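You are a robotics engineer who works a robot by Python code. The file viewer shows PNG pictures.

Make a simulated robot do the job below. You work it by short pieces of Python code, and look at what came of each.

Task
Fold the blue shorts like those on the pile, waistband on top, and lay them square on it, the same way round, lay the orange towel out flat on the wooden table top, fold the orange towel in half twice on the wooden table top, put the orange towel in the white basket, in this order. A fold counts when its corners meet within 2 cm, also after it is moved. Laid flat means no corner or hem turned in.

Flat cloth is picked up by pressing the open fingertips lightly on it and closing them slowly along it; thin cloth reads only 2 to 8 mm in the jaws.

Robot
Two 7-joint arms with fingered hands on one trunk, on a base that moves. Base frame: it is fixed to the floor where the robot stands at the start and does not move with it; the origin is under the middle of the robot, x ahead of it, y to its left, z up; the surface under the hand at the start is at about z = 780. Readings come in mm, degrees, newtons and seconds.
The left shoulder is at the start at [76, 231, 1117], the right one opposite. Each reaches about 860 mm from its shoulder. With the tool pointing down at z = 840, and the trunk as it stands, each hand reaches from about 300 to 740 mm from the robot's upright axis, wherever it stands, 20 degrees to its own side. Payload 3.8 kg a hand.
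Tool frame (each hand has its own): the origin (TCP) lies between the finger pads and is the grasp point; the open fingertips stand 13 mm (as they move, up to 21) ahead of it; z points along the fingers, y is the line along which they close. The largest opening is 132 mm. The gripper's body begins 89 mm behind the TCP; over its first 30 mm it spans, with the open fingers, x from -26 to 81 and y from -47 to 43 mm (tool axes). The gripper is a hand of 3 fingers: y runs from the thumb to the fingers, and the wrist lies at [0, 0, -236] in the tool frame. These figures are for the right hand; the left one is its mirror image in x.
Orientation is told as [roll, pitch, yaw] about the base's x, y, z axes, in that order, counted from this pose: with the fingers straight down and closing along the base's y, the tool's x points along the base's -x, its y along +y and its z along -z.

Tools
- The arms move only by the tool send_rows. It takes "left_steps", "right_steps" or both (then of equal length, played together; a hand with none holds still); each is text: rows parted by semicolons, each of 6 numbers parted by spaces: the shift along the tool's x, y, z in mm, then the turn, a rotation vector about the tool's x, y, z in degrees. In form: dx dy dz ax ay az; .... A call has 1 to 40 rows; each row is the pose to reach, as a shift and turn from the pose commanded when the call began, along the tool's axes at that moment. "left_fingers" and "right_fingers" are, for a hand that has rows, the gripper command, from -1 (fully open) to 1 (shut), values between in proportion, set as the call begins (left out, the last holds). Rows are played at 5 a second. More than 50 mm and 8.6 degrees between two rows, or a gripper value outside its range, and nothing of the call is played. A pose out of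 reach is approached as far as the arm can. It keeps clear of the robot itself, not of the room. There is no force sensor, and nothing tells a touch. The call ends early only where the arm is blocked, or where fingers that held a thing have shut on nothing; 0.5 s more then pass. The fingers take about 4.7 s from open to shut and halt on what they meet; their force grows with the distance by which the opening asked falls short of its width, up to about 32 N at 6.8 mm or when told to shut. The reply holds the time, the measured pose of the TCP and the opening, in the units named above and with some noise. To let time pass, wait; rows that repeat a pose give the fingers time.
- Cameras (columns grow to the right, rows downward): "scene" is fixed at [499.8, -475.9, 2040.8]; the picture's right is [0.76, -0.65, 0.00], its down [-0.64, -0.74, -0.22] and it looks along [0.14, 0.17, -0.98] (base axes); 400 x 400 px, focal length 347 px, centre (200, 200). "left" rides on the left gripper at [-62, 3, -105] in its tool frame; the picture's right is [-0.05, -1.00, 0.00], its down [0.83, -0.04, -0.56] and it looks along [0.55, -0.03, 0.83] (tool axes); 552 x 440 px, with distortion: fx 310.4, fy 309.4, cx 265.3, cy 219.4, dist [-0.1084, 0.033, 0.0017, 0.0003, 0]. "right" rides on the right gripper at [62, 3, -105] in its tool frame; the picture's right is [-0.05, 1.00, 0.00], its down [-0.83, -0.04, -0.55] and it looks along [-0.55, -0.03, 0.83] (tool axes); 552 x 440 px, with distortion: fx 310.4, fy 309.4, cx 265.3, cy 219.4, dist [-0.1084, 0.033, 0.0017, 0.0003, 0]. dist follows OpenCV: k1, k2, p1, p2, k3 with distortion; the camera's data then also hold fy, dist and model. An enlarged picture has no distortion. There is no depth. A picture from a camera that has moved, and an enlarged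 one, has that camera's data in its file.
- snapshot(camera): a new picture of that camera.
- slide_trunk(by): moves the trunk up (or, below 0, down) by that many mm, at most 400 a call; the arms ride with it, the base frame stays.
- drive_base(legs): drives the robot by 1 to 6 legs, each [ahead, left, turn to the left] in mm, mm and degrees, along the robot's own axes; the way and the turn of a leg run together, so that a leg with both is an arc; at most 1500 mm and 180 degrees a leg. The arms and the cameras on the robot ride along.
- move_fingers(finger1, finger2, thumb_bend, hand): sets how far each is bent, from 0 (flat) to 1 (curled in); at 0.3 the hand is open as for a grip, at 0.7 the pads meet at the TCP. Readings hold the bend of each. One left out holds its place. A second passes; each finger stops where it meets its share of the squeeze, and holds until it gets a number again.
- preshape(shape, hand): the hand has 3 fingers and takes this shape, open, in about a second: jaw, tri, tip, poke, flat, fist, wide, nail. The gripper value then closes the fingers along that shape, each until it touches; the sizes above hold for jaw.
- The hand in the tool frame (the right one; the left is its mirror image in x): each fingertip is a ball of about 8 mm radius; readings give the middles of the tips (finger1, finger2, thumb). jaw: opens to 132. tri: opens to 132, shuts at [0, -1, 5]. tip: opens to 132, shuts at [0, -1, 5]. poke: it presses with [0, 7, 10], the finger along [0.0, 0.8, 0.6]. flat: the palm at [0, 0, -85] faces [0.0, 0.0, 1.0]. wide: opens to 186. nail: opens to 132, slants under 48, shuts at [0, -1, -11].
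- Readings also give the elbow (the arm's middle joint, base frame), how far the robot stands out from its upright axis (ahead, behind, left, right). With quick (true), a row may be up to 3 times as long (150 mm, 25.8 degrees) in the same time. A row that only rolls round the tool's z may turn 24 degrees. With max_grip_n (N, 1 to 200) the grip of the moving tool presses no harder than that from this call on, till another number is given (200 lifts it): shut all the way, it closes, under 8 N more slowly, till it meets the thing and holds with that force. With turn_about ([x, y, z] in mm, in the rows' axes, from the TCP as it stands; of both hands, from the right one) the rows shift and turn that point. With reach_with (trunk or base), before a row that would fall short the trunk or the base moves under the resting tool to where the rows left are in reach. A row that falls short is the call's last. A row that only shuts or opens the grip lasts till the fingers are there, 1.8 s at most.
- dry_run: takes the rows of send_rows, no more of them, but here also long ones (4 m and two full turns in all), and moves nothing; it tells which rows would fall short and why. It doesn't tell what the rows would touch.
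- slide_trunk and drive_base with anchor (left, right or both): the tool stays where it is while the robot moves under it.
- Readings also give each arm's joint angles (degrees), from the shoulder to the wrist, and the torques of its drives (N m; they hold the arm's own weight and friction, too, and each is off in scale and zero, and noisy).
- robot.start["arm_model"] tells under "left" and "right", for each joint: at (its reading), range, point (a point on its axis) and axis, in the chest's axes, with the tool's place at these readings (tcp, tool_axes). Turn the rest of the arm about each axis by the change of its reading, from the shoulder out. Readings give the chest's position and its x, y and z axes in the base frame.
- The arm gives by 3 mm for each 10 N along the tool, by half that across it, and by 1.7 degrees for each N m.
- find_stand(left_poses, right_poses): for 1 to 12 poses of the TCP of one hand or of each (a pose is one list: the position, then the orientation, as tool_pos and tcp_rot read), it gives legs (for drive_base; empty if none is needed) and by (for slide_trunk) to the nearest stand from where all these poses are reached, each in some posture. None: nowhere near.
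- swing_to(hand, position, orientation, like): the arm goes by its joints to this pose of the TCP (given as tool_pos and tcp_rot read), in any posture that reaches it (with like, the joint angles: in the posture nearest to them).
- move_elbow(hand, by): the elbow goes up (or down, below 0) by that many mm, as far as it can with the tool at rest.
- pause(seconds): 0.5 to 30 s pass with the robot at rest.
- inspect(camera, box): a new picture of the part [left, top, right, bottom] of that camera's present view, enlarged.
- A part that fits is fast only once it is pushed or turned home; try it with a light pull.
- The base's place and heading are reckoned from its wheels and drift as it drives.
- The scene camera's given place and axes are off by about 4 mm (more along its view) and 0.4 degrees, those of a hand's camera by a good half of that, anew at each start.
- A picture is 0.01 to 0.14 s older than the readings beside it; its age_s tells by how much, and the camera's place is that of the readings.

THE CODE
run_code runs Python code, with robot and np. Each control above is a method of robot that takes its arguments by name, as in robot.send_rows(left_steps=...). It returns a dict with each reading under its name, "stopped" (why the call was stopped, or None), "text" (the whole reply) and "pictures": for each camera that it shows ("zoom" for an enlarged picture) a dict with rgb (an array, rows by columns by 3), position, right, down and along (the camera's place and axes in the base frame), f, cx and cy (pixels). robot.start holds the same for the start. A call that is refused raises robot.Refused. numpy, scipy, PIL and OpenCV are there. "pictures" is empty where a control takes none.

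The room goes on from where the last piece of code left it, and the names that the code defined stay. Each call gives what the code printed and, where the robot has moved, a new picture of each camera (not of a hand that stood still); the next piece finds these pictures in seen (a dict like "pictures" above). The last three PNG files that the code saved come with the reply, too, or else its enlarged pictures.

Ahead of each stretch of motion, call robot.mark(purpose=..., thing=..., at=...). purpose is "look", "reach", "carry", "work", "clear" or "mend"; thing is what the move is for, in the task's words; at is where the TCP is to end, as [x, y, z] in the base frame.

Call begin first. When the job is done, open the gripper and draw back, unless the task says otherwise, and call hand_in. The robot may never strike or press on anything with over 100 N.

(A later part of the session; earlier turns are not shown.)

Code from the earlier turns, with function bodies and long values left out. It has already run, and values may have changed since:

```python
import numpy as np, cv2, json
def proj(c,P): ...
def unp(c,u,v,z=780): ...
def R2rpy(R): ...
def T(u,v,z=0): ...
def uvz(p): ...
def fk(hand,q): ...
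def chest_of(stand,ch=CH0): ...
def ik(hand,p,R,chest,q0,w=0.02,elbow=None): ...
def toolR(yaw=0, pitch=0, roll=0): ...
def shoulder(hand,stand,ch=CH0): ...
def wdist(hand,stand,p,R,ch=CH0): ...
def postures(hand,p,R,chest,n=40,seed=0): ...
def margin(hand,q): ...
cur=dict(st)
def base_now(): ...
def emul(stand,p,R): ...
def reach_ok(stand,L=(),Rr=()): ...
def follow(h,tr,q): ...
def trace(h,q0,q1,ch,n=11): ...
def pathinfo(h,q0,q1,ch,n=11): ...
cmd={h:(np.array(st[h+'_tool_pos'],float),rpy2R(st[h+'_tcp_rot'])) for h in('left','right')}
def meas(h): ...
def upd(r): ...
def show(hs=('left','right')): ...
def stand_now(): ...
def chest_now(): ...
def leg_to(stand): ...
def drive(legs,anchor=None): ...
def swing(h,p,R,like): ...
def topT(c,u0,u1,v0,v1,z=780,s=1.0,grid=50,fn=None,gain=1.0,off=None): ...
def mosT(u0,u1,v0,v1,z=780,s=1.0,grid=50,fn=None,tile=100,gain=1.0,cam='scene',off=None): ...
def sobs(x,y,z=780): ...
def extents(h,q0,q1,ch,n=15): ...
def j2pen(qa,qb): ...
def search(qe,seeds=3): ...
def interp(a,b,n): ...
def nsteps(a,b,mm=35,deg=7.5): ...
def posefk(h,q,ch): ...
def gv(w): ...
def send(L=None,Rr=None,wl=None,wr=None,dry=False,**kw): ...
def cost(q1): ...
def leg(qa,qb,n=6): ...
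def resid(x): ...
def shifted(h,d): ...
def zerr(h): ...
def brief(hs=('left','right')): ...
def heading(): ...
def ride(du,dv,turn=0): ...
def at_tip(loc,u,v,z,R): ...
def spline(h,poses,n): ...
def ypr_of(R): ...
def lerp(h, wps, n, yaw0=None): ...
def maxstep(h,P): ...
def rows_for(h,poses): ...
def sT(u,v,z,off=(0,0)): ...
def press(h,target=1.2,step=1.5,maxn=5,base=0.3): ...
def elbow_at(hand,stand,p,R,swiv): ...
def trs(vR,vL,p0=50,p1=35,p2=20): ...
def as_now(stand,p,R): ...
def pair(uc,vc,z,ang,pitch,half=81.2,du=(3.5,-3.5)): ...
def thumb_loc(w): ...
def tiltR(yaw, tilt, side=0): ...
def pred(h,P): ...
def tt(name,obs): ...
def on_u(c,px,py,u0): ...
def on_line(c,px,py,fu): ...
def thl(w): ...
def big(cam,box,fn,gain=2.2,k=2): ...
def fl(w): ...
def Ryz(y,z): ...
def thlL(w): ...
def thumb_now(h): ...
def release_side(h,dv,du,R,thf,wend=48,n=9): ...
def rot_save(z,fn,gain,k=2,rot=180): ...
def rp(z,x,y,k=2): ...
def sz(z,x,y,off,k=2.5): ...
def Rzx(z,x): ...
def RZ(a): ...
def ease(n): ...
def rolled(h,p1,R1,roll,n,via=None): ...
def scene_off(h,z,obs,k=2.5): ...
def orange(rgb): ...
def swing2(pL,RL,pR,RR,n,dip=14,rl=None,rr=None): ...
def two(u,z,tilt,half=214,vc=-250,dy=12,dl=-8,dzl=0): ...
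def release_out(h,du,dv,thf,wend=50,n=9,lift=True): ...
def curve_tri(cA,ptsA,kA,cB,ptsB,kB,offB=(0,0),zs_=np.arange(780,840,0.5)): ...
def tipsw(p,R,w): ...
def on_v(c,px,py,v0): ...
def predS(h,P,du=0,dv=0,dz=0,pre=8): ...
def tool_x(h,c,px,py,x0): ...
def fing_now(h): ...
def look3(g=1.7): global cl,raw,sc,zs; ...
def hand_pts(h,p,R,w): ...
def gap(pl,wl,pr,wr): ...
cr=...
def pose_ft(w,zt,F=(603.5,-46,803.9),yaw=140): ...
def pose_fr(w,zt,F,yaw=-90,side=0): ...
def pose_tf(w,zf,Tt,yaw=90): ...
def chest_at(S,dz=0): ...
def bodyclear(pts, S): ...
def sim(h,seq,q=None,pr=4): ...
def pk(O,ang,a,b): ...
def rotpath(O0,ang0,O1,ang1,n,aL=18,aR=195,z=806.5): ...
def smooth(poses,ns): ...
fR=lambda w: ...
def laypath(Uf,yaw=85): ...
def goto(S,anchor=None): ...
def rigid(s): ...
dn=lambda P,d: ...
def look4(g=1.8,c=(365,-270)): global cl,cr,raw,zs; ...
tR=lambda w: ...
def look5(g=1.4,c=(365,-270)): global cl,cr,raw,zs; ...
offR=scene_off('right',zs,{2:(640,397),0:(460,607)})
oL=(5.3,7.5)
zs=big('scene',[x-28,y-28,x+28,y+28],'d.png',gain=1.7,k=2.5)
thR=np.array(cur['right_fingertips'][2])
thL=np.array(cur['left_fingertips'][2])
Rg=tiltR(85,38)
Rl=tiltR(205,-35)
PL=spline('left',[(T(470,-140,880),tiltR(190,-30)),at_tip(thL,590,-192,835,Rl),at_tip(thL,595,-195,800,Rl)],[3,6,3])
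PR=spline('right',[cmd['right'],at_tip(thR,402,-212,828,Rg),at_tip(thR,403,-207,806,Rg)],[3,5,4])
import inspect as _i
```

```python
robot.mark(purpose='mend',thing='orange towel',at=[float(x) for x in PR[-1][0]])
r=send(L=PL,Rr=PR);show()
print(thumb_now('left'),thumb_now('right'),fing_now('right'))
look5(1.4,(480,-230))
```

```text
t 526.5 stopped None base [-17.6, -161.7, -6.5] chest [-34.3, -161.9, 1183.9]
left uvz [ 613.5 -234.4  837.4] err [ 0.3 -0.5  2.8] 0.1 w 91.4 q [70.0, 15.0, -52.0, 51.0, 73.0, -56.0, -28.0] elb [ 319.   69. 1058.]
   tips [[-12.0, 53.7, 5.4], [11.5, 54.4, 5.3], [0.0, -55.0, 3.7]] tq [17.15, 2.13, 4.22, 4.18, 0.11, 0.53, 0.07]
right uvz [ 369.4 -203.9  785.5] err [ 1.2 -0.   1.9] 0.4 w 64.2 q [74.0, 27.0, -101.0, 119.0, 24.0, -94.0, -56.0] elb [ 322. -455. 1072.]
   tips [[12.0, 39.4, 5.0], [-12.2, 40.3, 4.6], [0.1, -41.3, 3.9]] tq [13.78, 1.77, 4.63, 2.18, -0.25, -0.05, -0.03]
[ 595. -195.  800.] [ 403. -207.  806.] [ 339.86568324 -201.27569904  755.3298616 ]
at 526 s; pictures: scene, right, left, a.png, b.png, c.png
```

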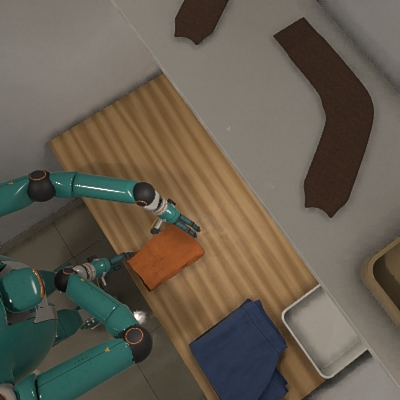

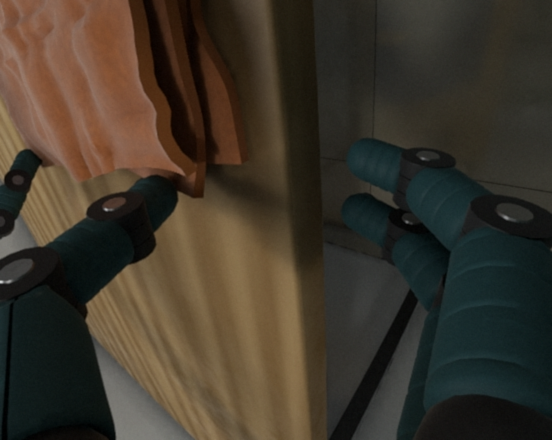

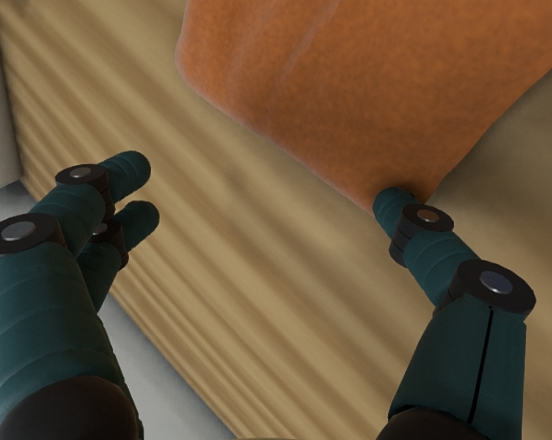

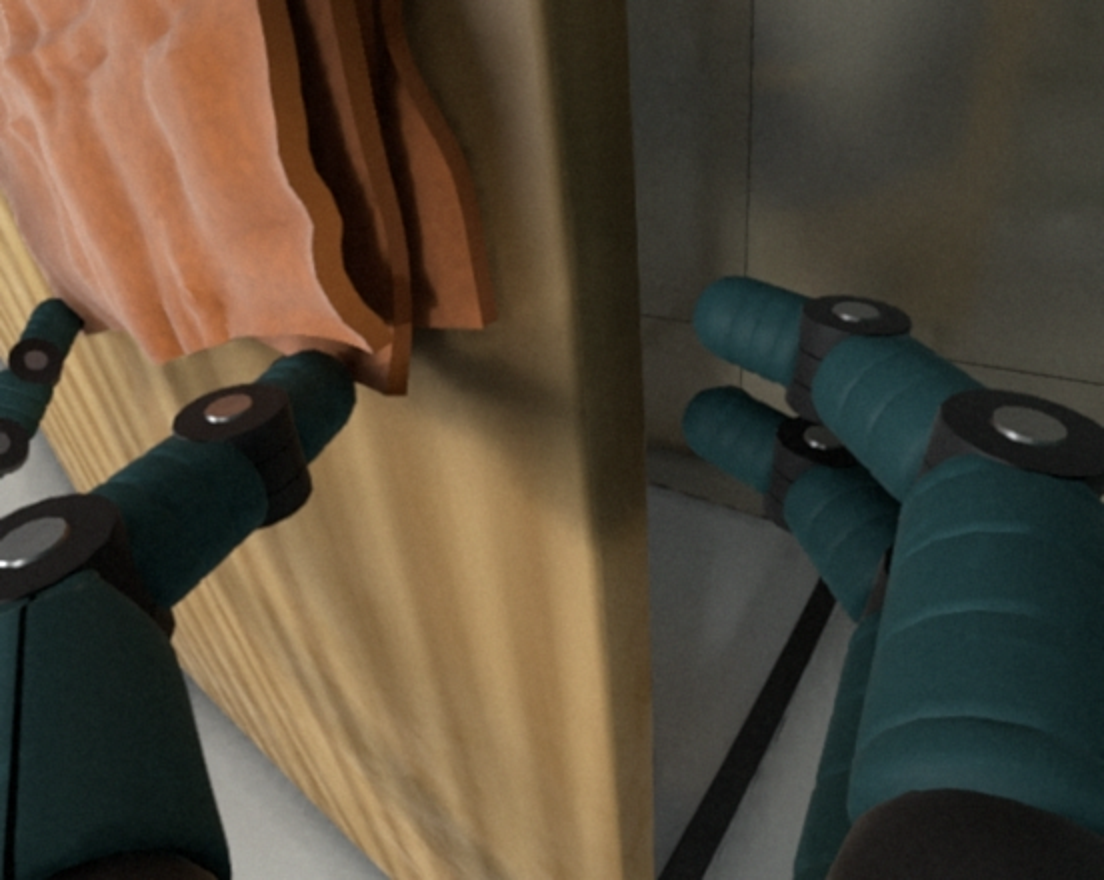

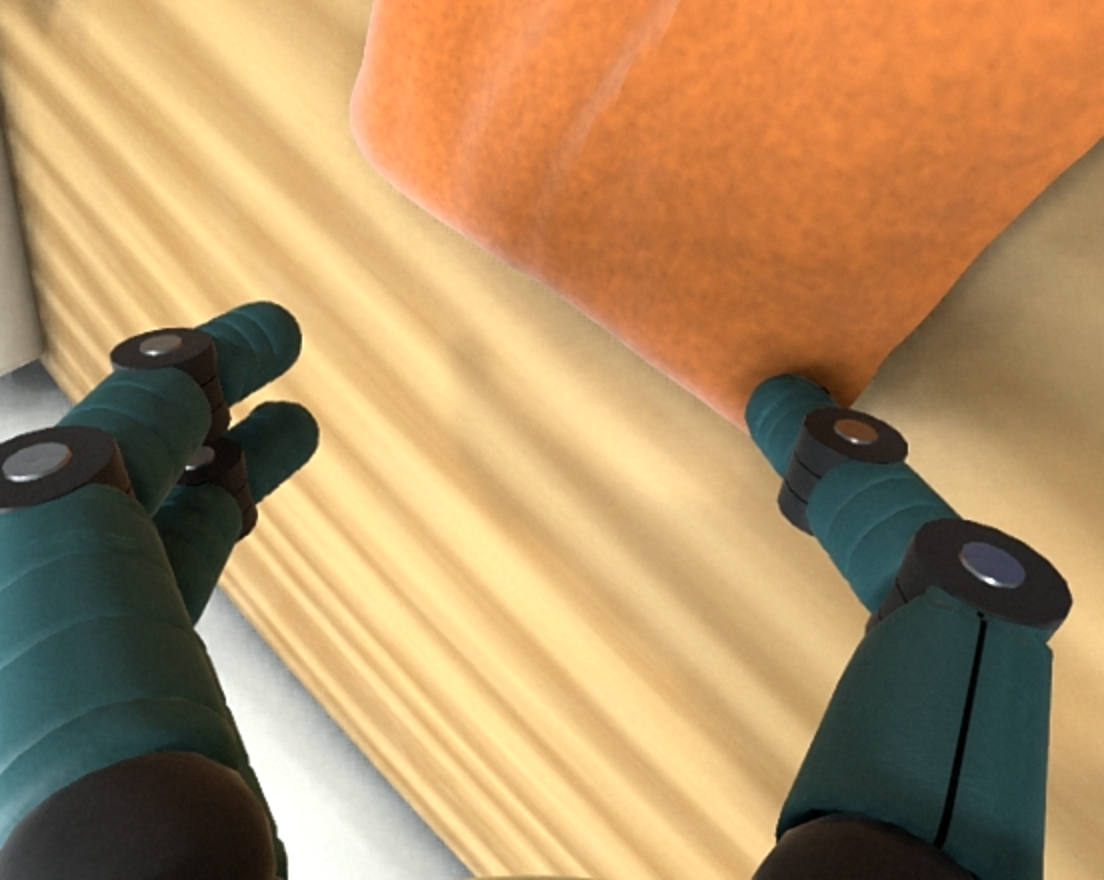

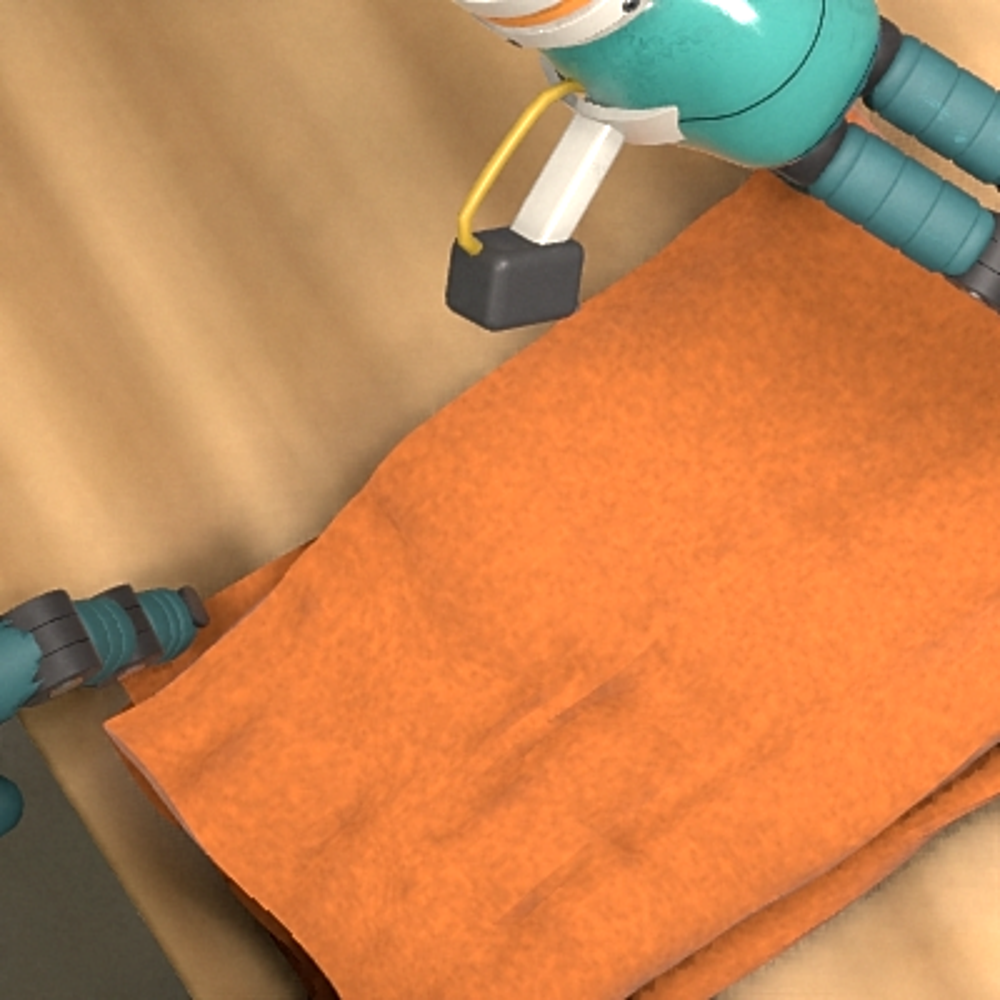

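```python
show()
look5(1.4,(480,-230))
print(offR,oL)
tt('L4',[(cr,372/2,350/2),sz(zs,103,722,offR)])
for n,(x,y),z in [('L1',(483,329),782),('L3',(398,394),797),('L3b',(398,394),794)]:
    print(n,uvz(unp(cr,x/2,y/2,z)).round(1))
x,y=proj(zs,T(404-offR[0],-207-offR[1],808));print('thumb in zs',x*2.5,y*2.5)
```

```text
t 526.5 stopped None base [-17.6, -161.7, -6.5] chest [-34.3, -161.9, 1183.9]
left uvz [ 613.5 -234.4  837.4] err [ 0.3 -0.5  2.8] 0.1 w 91.4 q [70.0, 15.0, -52.0, 51.0, 73.0, -56.0, -28.0] elb [ 319.   69. 1058.]
   tips [[-12.0, 53.7, 5.4], [11.5, 54.4, 5.3], [0.0, -55.0, 3.7]] tq [17.15, 2.13, 4.22, 4.18, 0.11, 0.53, 0.07]
right uvz [ 369.4 -203.9  785.5] err [ 1.2 -0.   1.9] 0.4 w 64.2 q [74.0, 27.0, -101.0, 119.0, 24.0, -94.0, -56.0] elb [ 322. -455. 1072.]
   tips [[12.0, 39.4, 5.0], [-12.2, 40.3, 4.6], [0.1, -41.3, 3.9]] tq [13.78, 1.77, 4.63, 2.18, -0.25, -0.05, -0.03]
[4.5800825  1.79428456] (5.3, 7.5)
L4 [ 379.6 -222.6  811.5] [2.1 2.1]
L1 [ 383.3 -217.   782. ]
L3 [ 396.1 -206.4  797. ]
L3b [ 400.4 -204.1  794. ]
thumb in zs 165.723906521511 615.7897011667957
at 526 s; pictures: a.png, b.png, c.png
```

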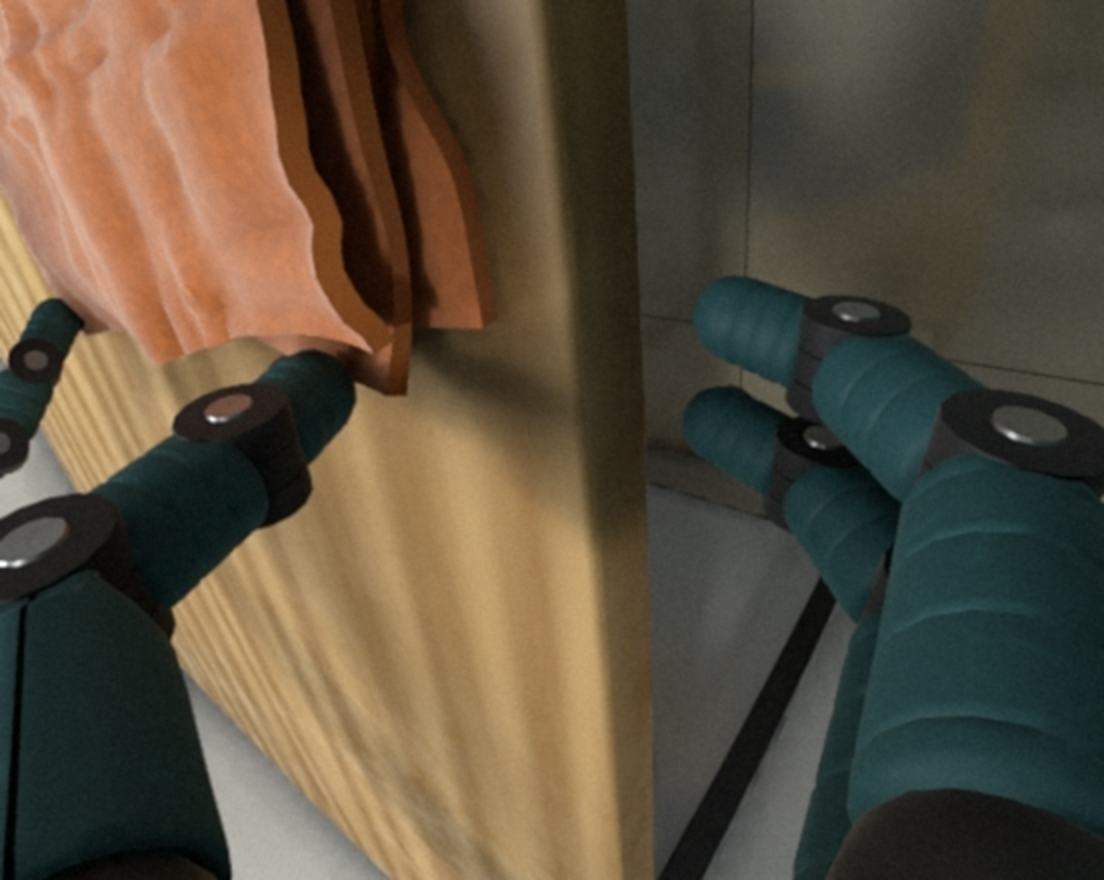

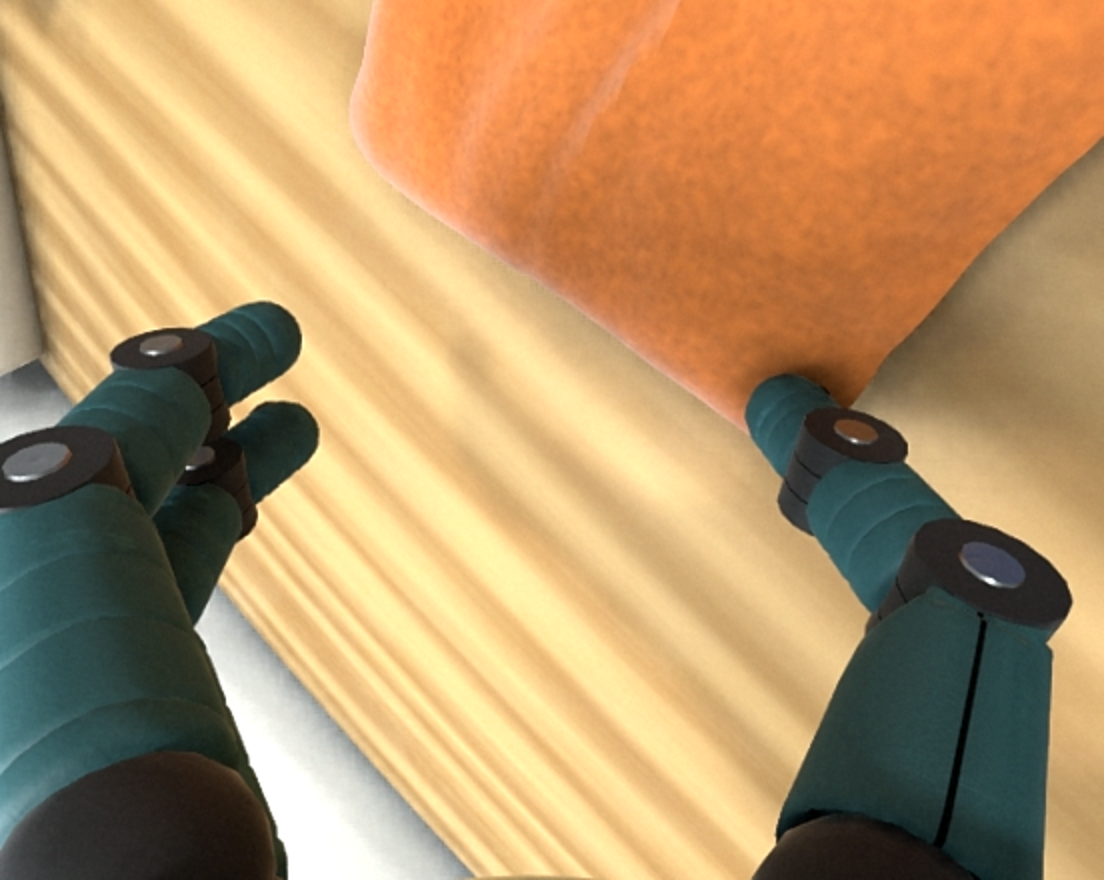

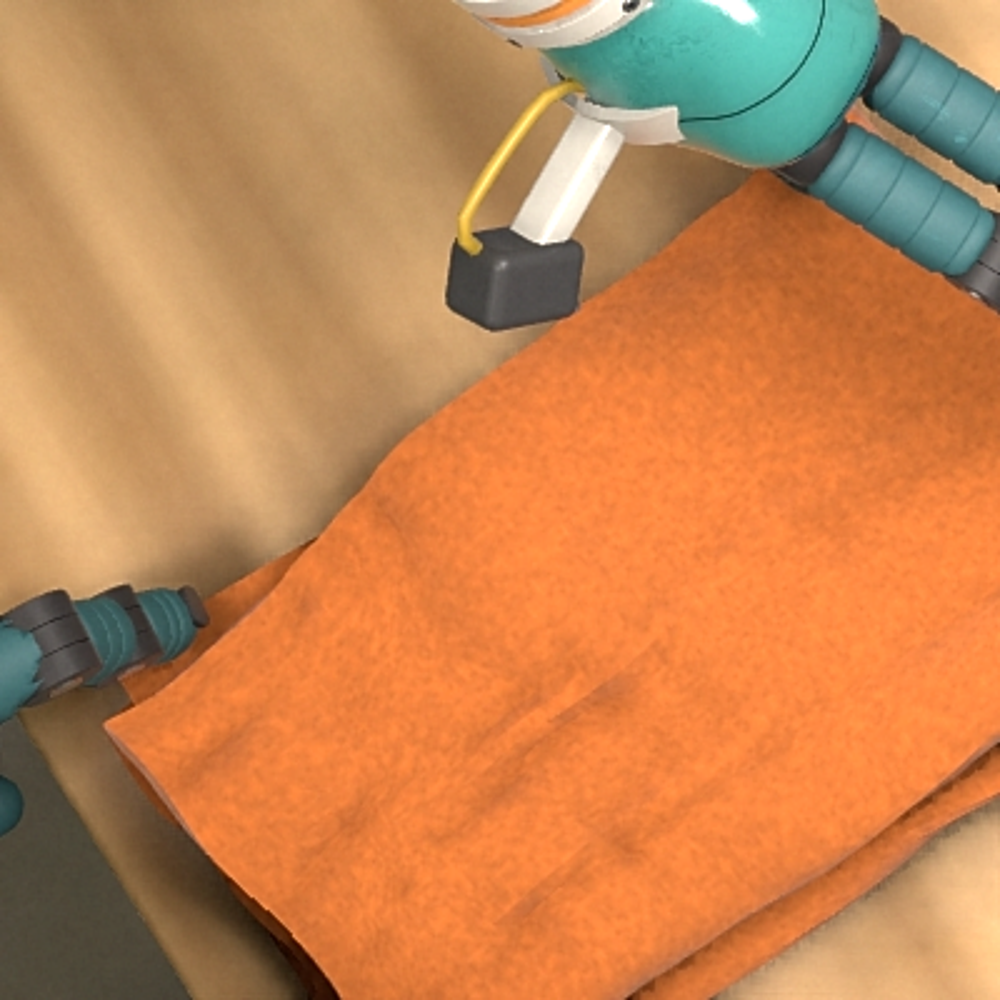

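```python
robot.mark(purpose='mend',thing='orange towel',at=[float(x) for x in at_tip(thL,607,-194,792,Rl)[0]])
PR=[at_tip(thR,405,-209,801,Rg),at_tip(thR,405.5,-210,796,Rg),at_tip(thR,405.5,-210,793,Rg)]
PL=[at_tip(thL,595,-195,797,Rl),at_tip(thL,595,-195,794,Rl),at_tip(thL,595,-195,791,Rl),at_tip(thL,599,-194.5,791,Rl),at_tip(thL,603,-194,791,Rl),at_tip(thL,607,-193.5,791,Rl)]
r=send(L=PL,Rr=PR);show()
look5(1.4,(480,-230))
```

```text
t 528.2 stopped None base [-17.6, -161.7, -6.5] chest [-34.7, -161.9, 1184.0]
left uvz [ 624.7 -232.9  828.3] err [-0.5 -0.5  2.7] 0.4 w 91.4 q [71.0, 13.0, -51.0, 43.0, 74.0, -55.0, -33.0] elb [ 320.   53. 1062.]
   tips [[-12.0, 53.7, 5.4], [11.5, 54.4, 5.3], [0.0, -55.0, 3.7]] tq [16.81, 2.87, 3.68, 4.07, -0.24, 0.65, 0.04]
right uvz [ 371.2 -207.3  772.6] err [ 0.5 -0.5  2. ] 0.5 w 65.2 q [73.0, 27.0, -102.0, 118.0, 22.0, -93.0, -56.0] elb [ 319. -457. 1067.]
   tips [[12.0, 39.4, 5.0], [-12.2, 40.3, 4.6], [0.1, -42.6, 3.5]] tq [13.44, 2.3, 3.68, 2.04, 0.01, 0.05, 0.0]
at 529 s; pictures: scene, right, left, a.png, b.png, c.png
```

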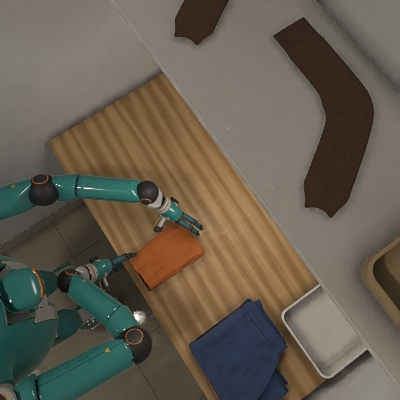

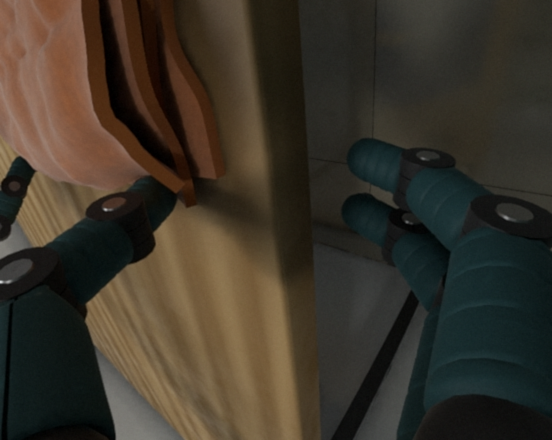

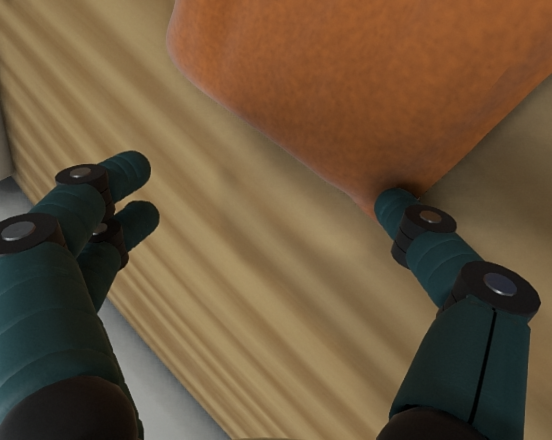

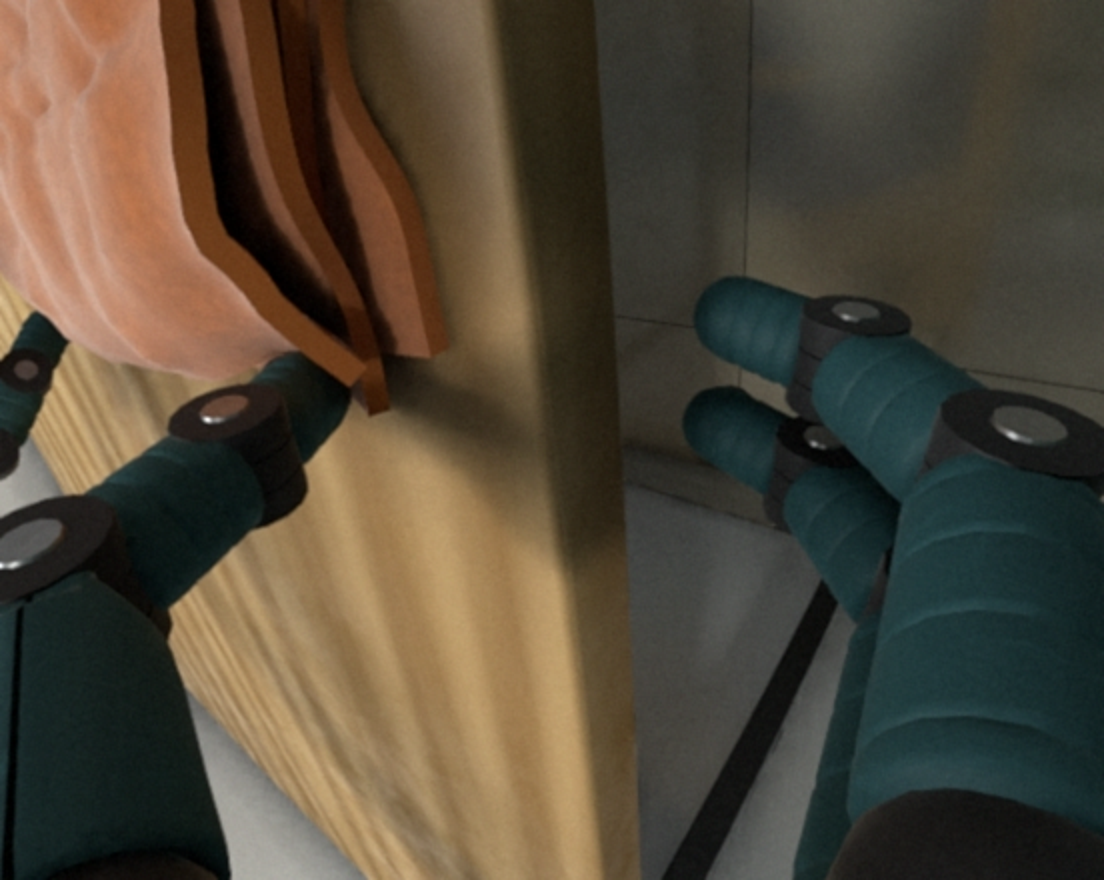

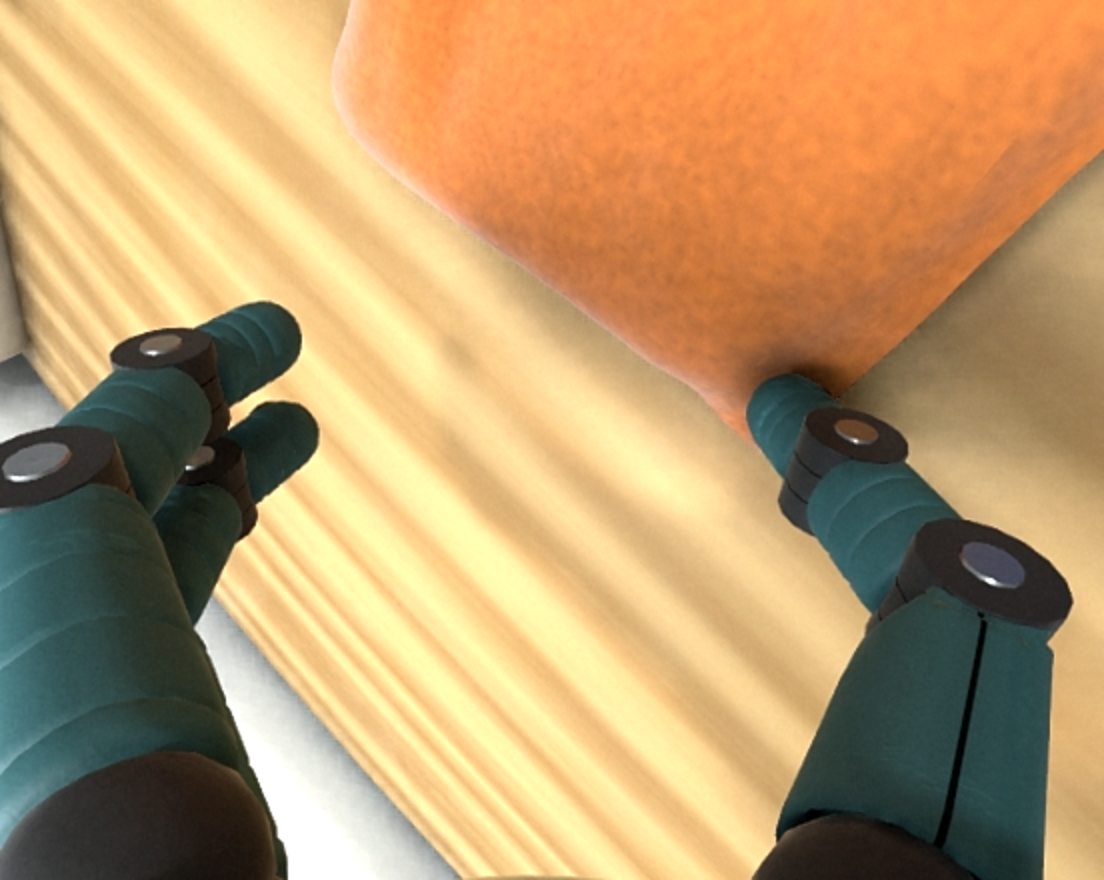

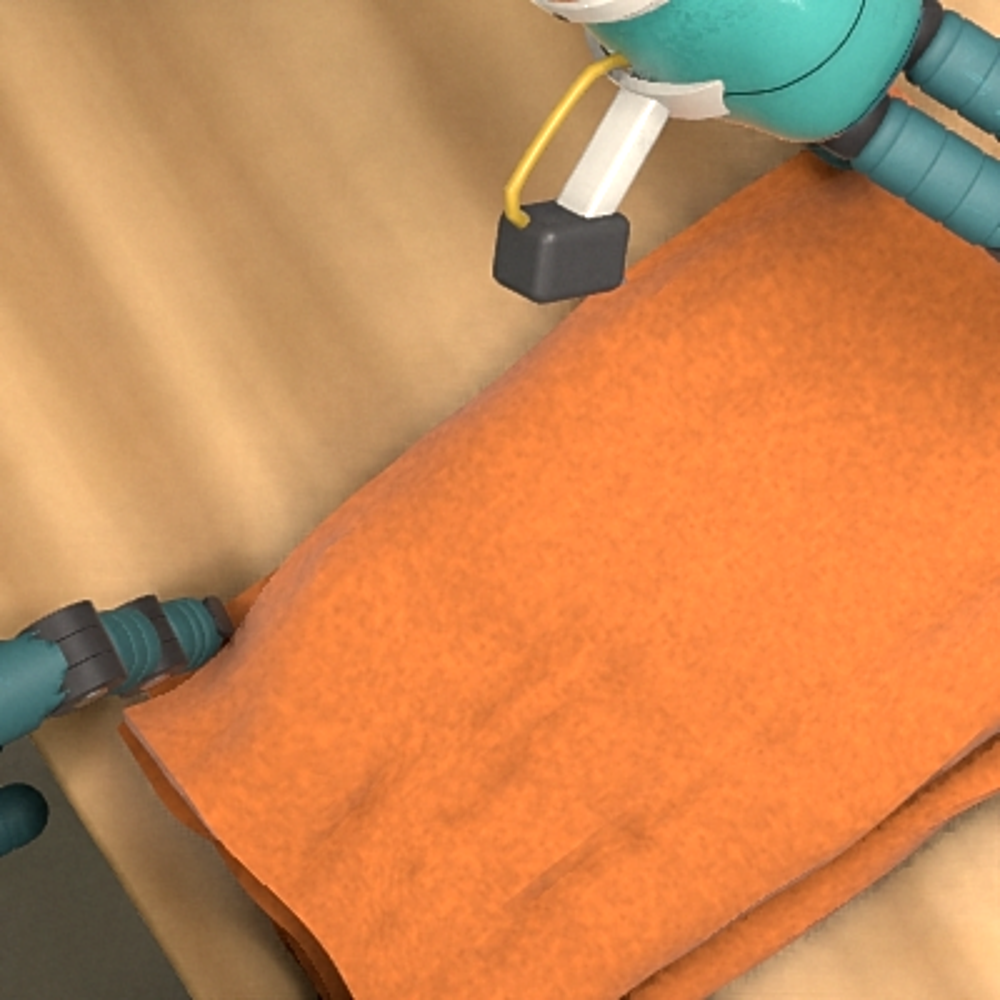

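```python
tt('L4',[(cr,352/2,386/2),sz(zs,122,710,offR)])
tt('L1',[(cr,432/2,358/2),sz(zs,120,730,offR)])
for n,(x,y),z in [('L1',(432,358),782),('L3',(371,414),797),('L3b',(371,414),794)]:
    print(n,uvz(unp(cr,x/2,y/2,z)).round(1))
zr=big('right',[110,110,250,250],'a.png',gain=2.0,k=2.5)
mosT(340,660,-400,-150,z=795,s=3,fn='c.png',gain=1.5)
```

```text
L4 [ 383.6 -220.9  803.2] [1.6 1.6]
L1 [ 378.5 -221.9  789.4] [0.9 0.9]
L1 [ 387.7 -218.2  782. ]
L3 [ 390.1 -212.6  797. ]
L3b [ 395. -210.  794.]
at 530 s; pictures: a.png, c.png
```

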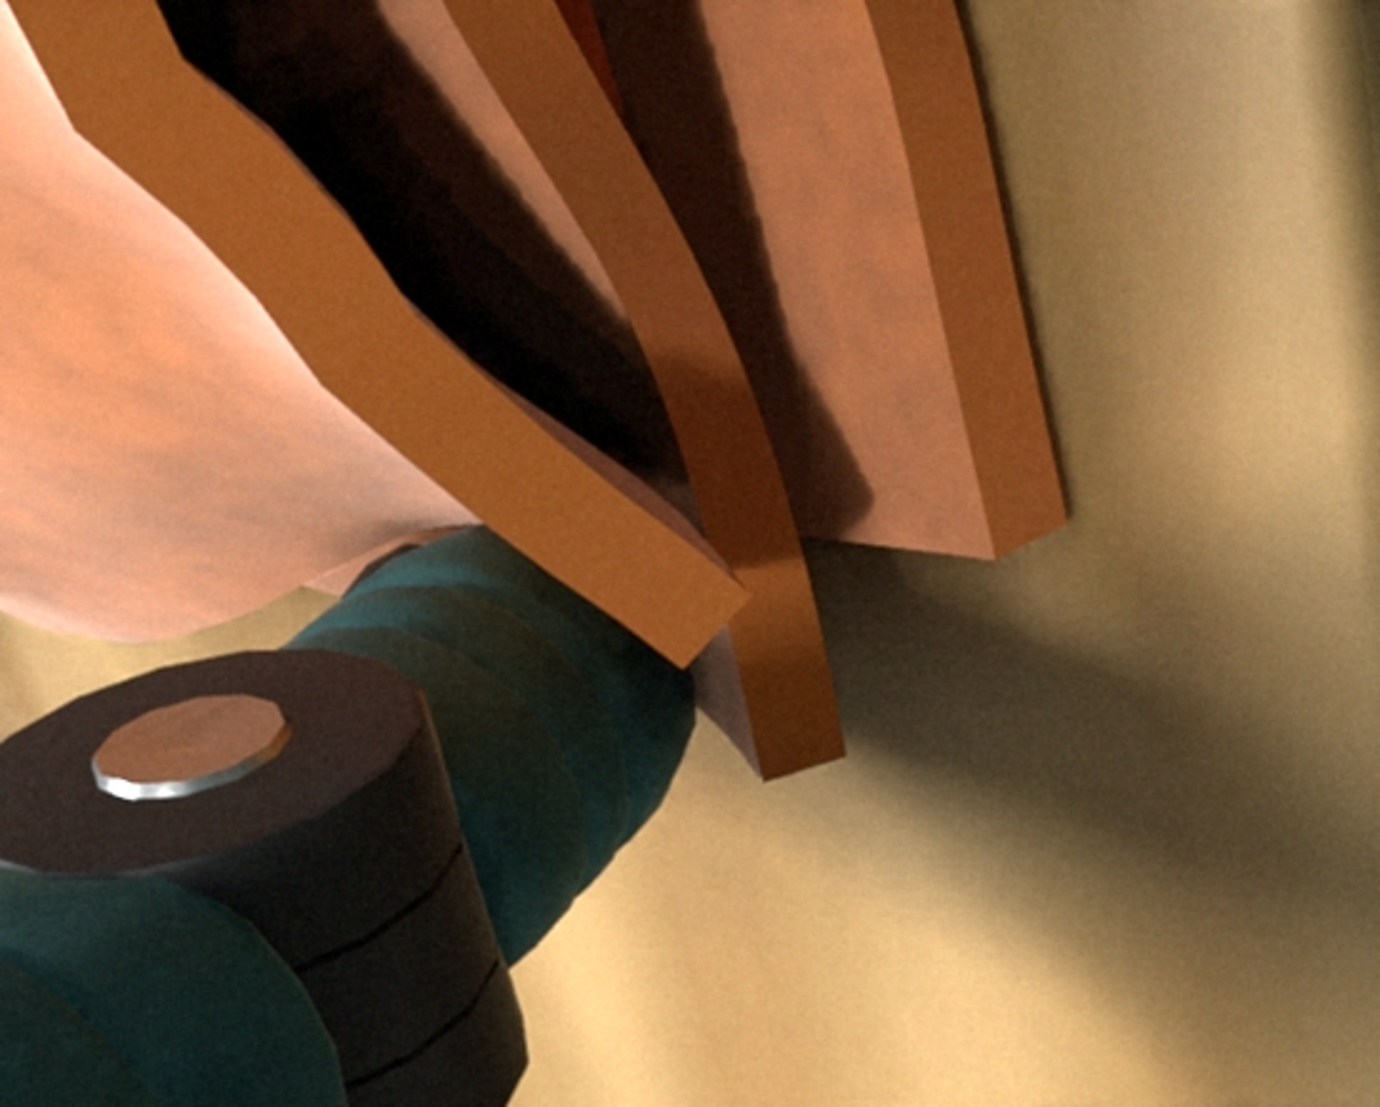

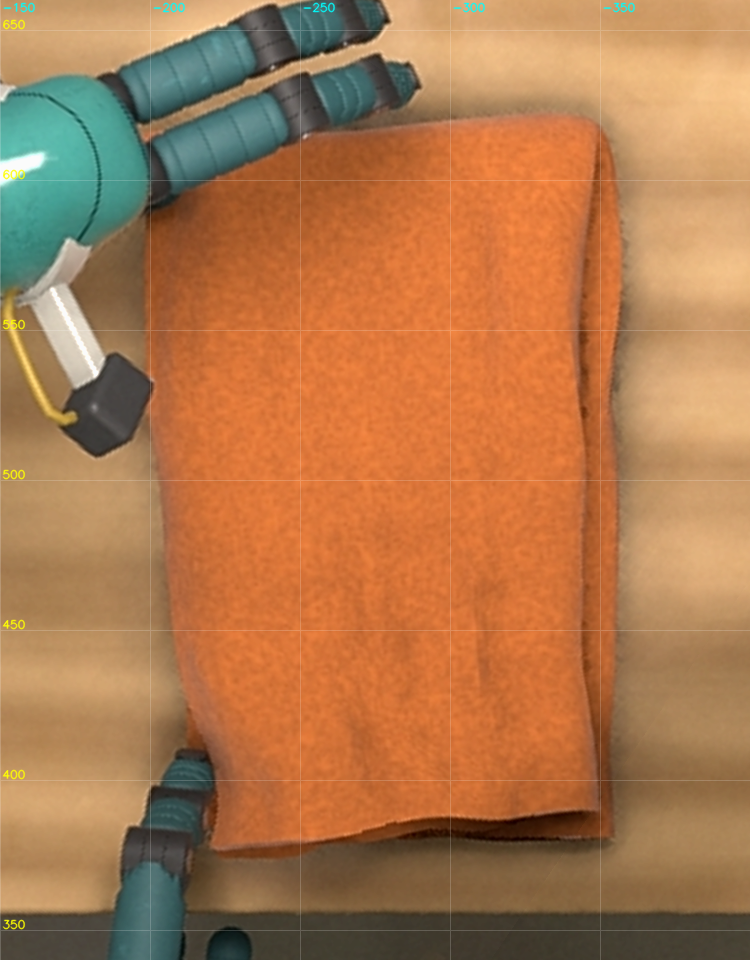

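```python
PL=[at_tip(thL,611,-193,790.5,Rl),at_tip(thL,615,-192.5,790.5,Rl)]
r=send(L=PL);show()
look5(1.4,(480,-230))
zr=big('right',[110,110,250,250],'b.png',gain=2.0,k=2.5)
```

```text
t 530.3 stopped None base [-17.6, -161.7, -6.5] chest [-34.8, -161.9, 1184.0]
left uvz [ 632.7 -231.6  828. ] err [-0.5 -0.2  2.9] 0.4 w 91.7 q [73.0, 11.0, -50.0, 39.0, 76.0, -55.0, -36.0] elb [ 322.   42. 1068.]
   tips [[-12.0, 53.7, 5.4], [11.5, 54.4, 5.3], [0.0, -55.0, 3.7]] tq [17.44, 2.6, 3.49, 3.71, -0.31, 0.71, -0.03]
right uvz [ 371.6 -207.4  773. ] err [ 0.9 -0.5  2.4] 0.5 w 64.1 q [73.0, 27.0, -102.0, 118.0, 22.0, -93.0, -56.0] elb [ 319. -457. 1067.]
   tips [[12.0, 39.4, 5.0], [-12.2, 40.3, 4.6], [0.1, -40.8, 4.2]] tq [12.55, 1.65, 3.58, 2.23, 0.14, 0.12, 0.0]
at 530 s; pictures: scene, left, a.png, c.png, b.png
```

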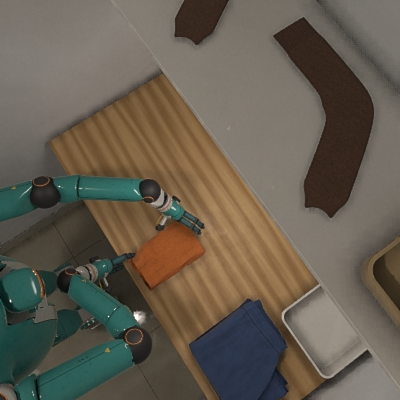

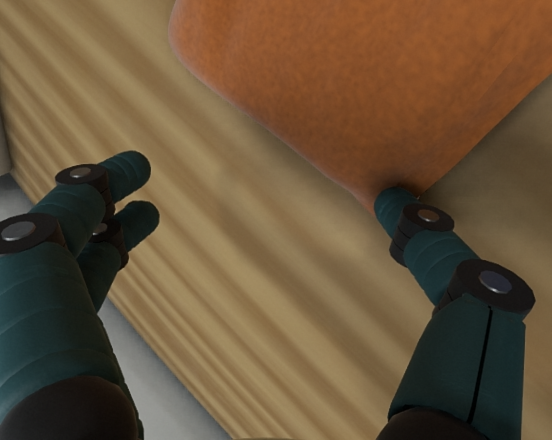

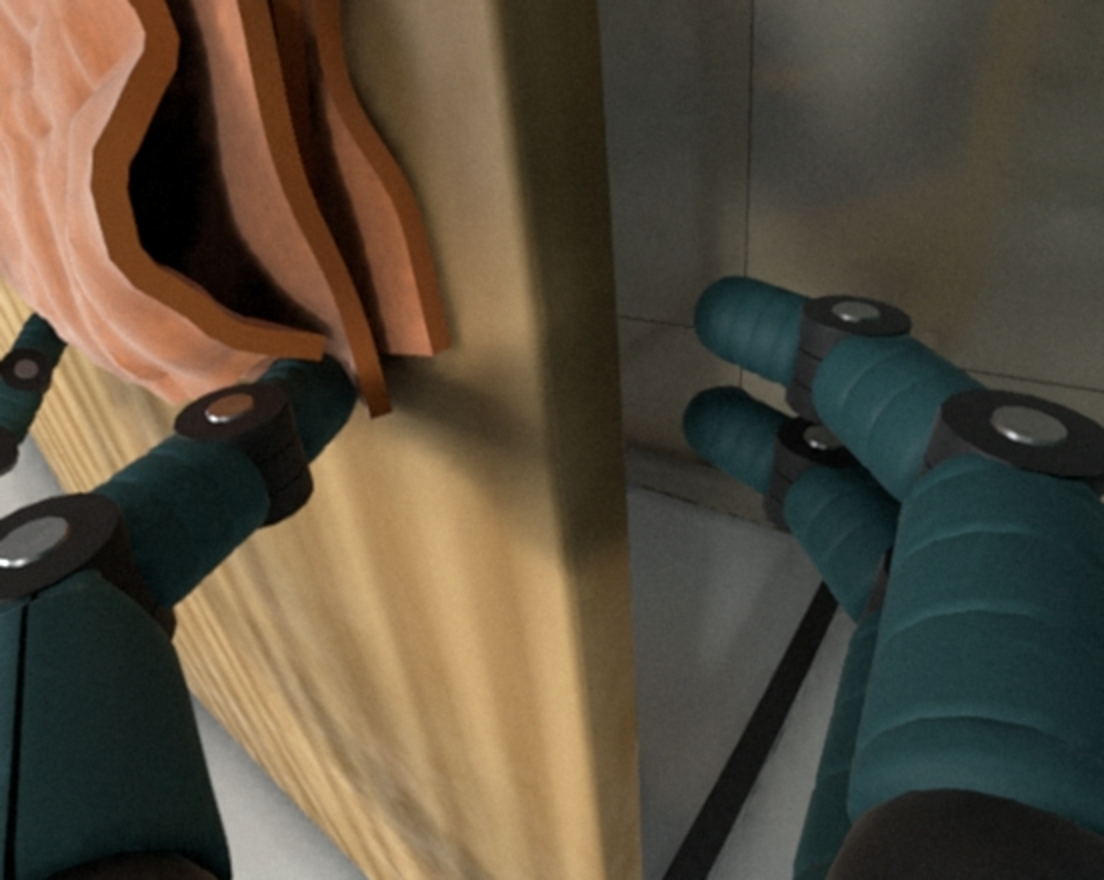

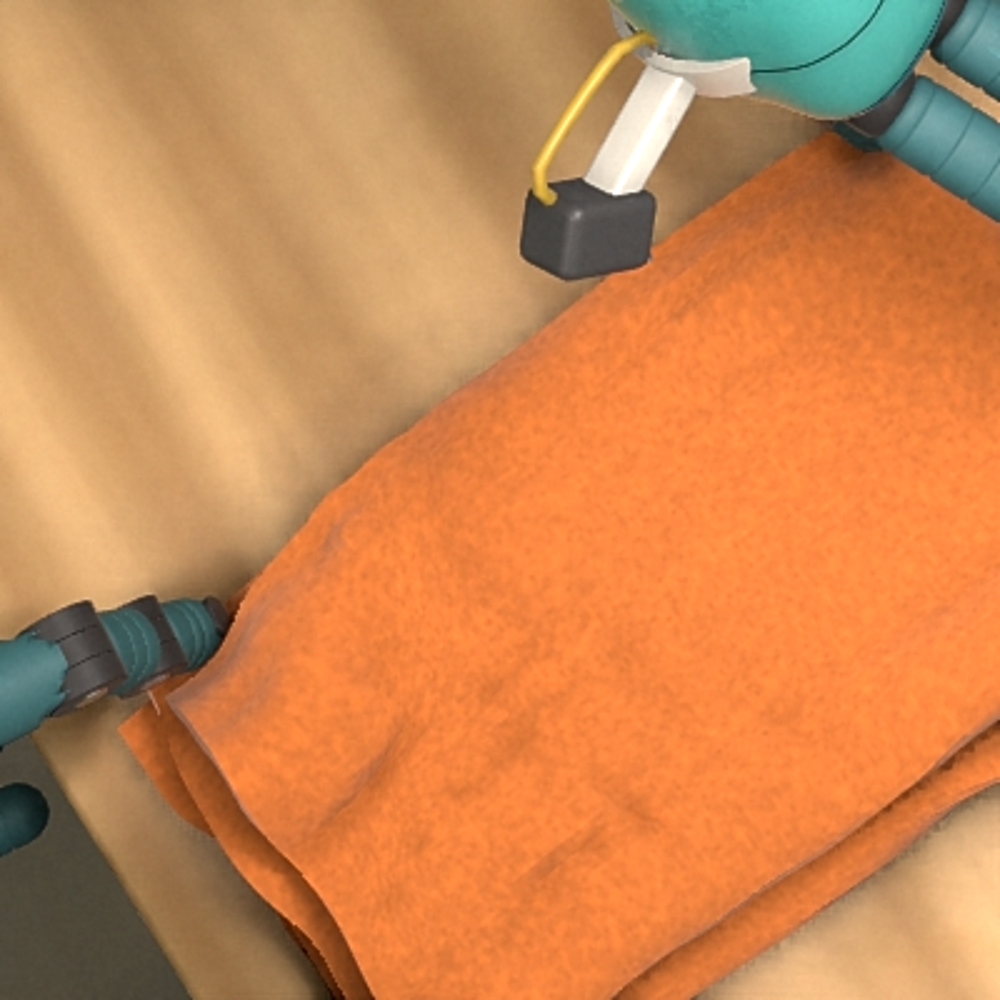

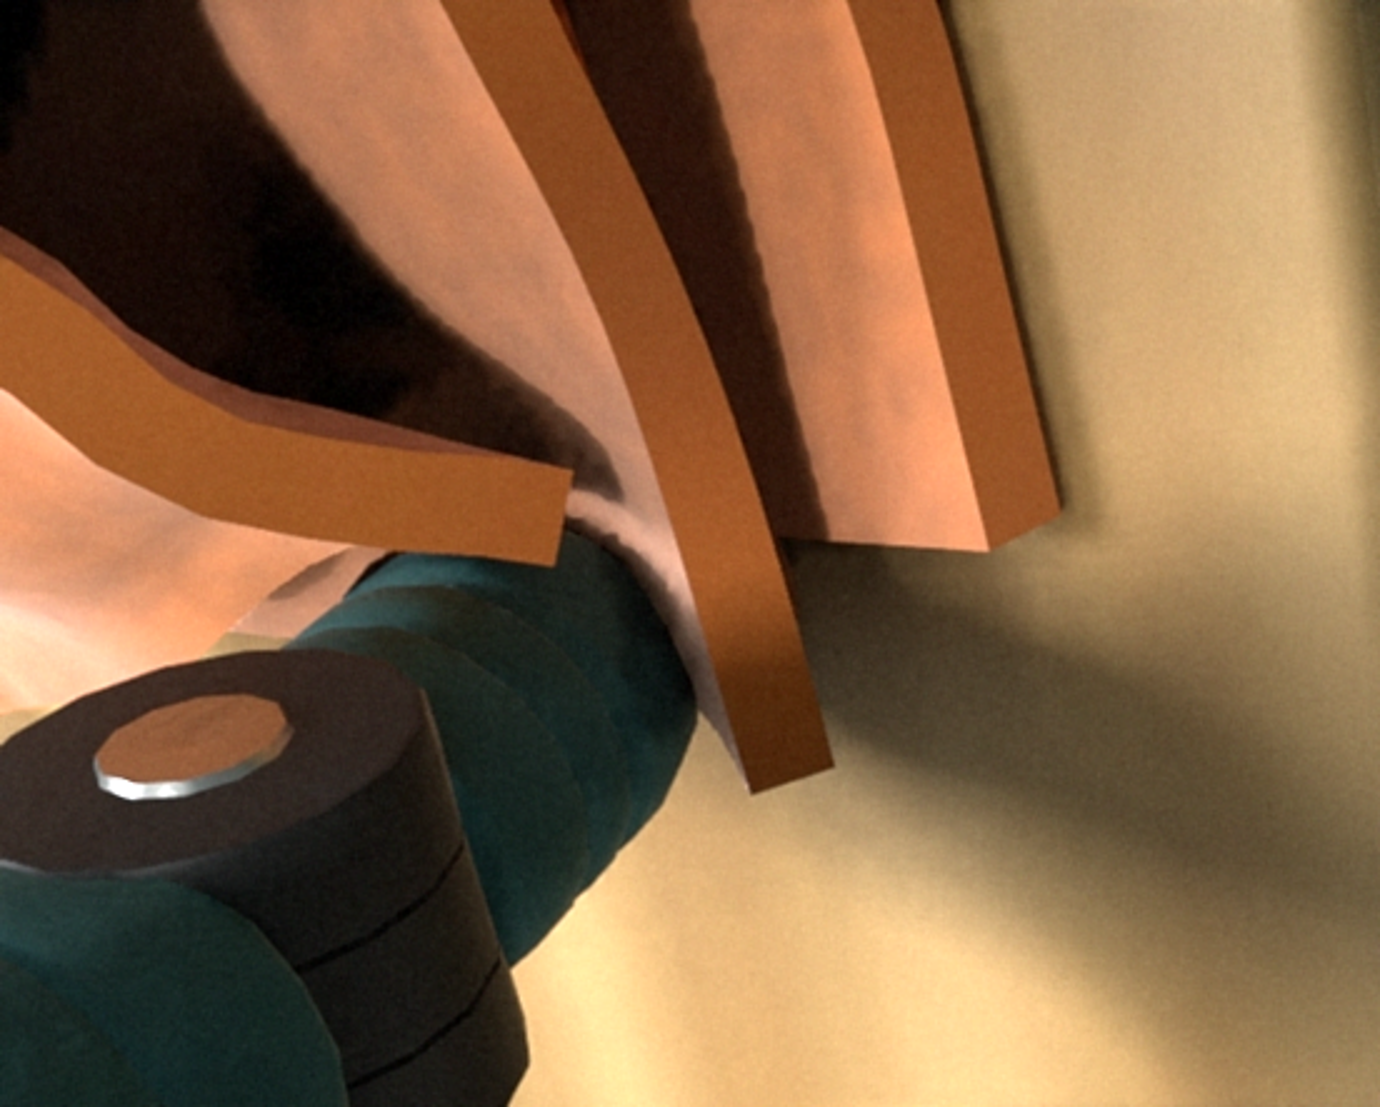

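```python
Rl2=tiltR(195,-38)
PL=spline('left',[at_tip(thL,614,-191,803,Rl),at_tip(thL,585,-172,812,Rl2),at_tip(thL,545,-172,800,Rl2)],[2,2,2])
robot.mark(purpose='mend',thing='orange towel',at=[float(x) for x in PL[-1][0]])
r=send(L=PL);show()
look5(1.4,(480,-230))
```

```text
t 531.9 stopped None base [-17.6, -161.7, -6.5] chest [-34.8, -161.8, 1184.2]
left uvz [ 555.4 -212.2  839.5] err [-0.2 -0.5  2.7] 0.3 w 91.3 q [62.0, 25.0, -52.0, 70.0, 76.0, -58.0, -32.0] elb [ 301.  135. 1034.]
   tips [[-12.0, 53.7, 5.4], [11.5, 54.4, 5.3], [0.0, -55.0, 3.7]] tq [16.87, 2.0, 5.37, 4.14, 0.33, 0.38, 0.06]
right uvz [ 371.9 -207.3  773.2] err [ 1.2 -0.5  2.6] 0.5 w 63.9 q [73.0, 27.0, -102.0, 118.0, 22.0, -93.0, -56.0] elb [ 319. -457. 1067.]
   tips [[12.0, 39.4, 5.0], [-12.2, 40.3, 4.6], [0.1, -40.8, 4.2]] tq [12.68, 1.7, 3.43, 2.18, 0.13, 0.14, 0.0]
at 532 s; pictures: scene, left, a.png, b.png, c.png
```

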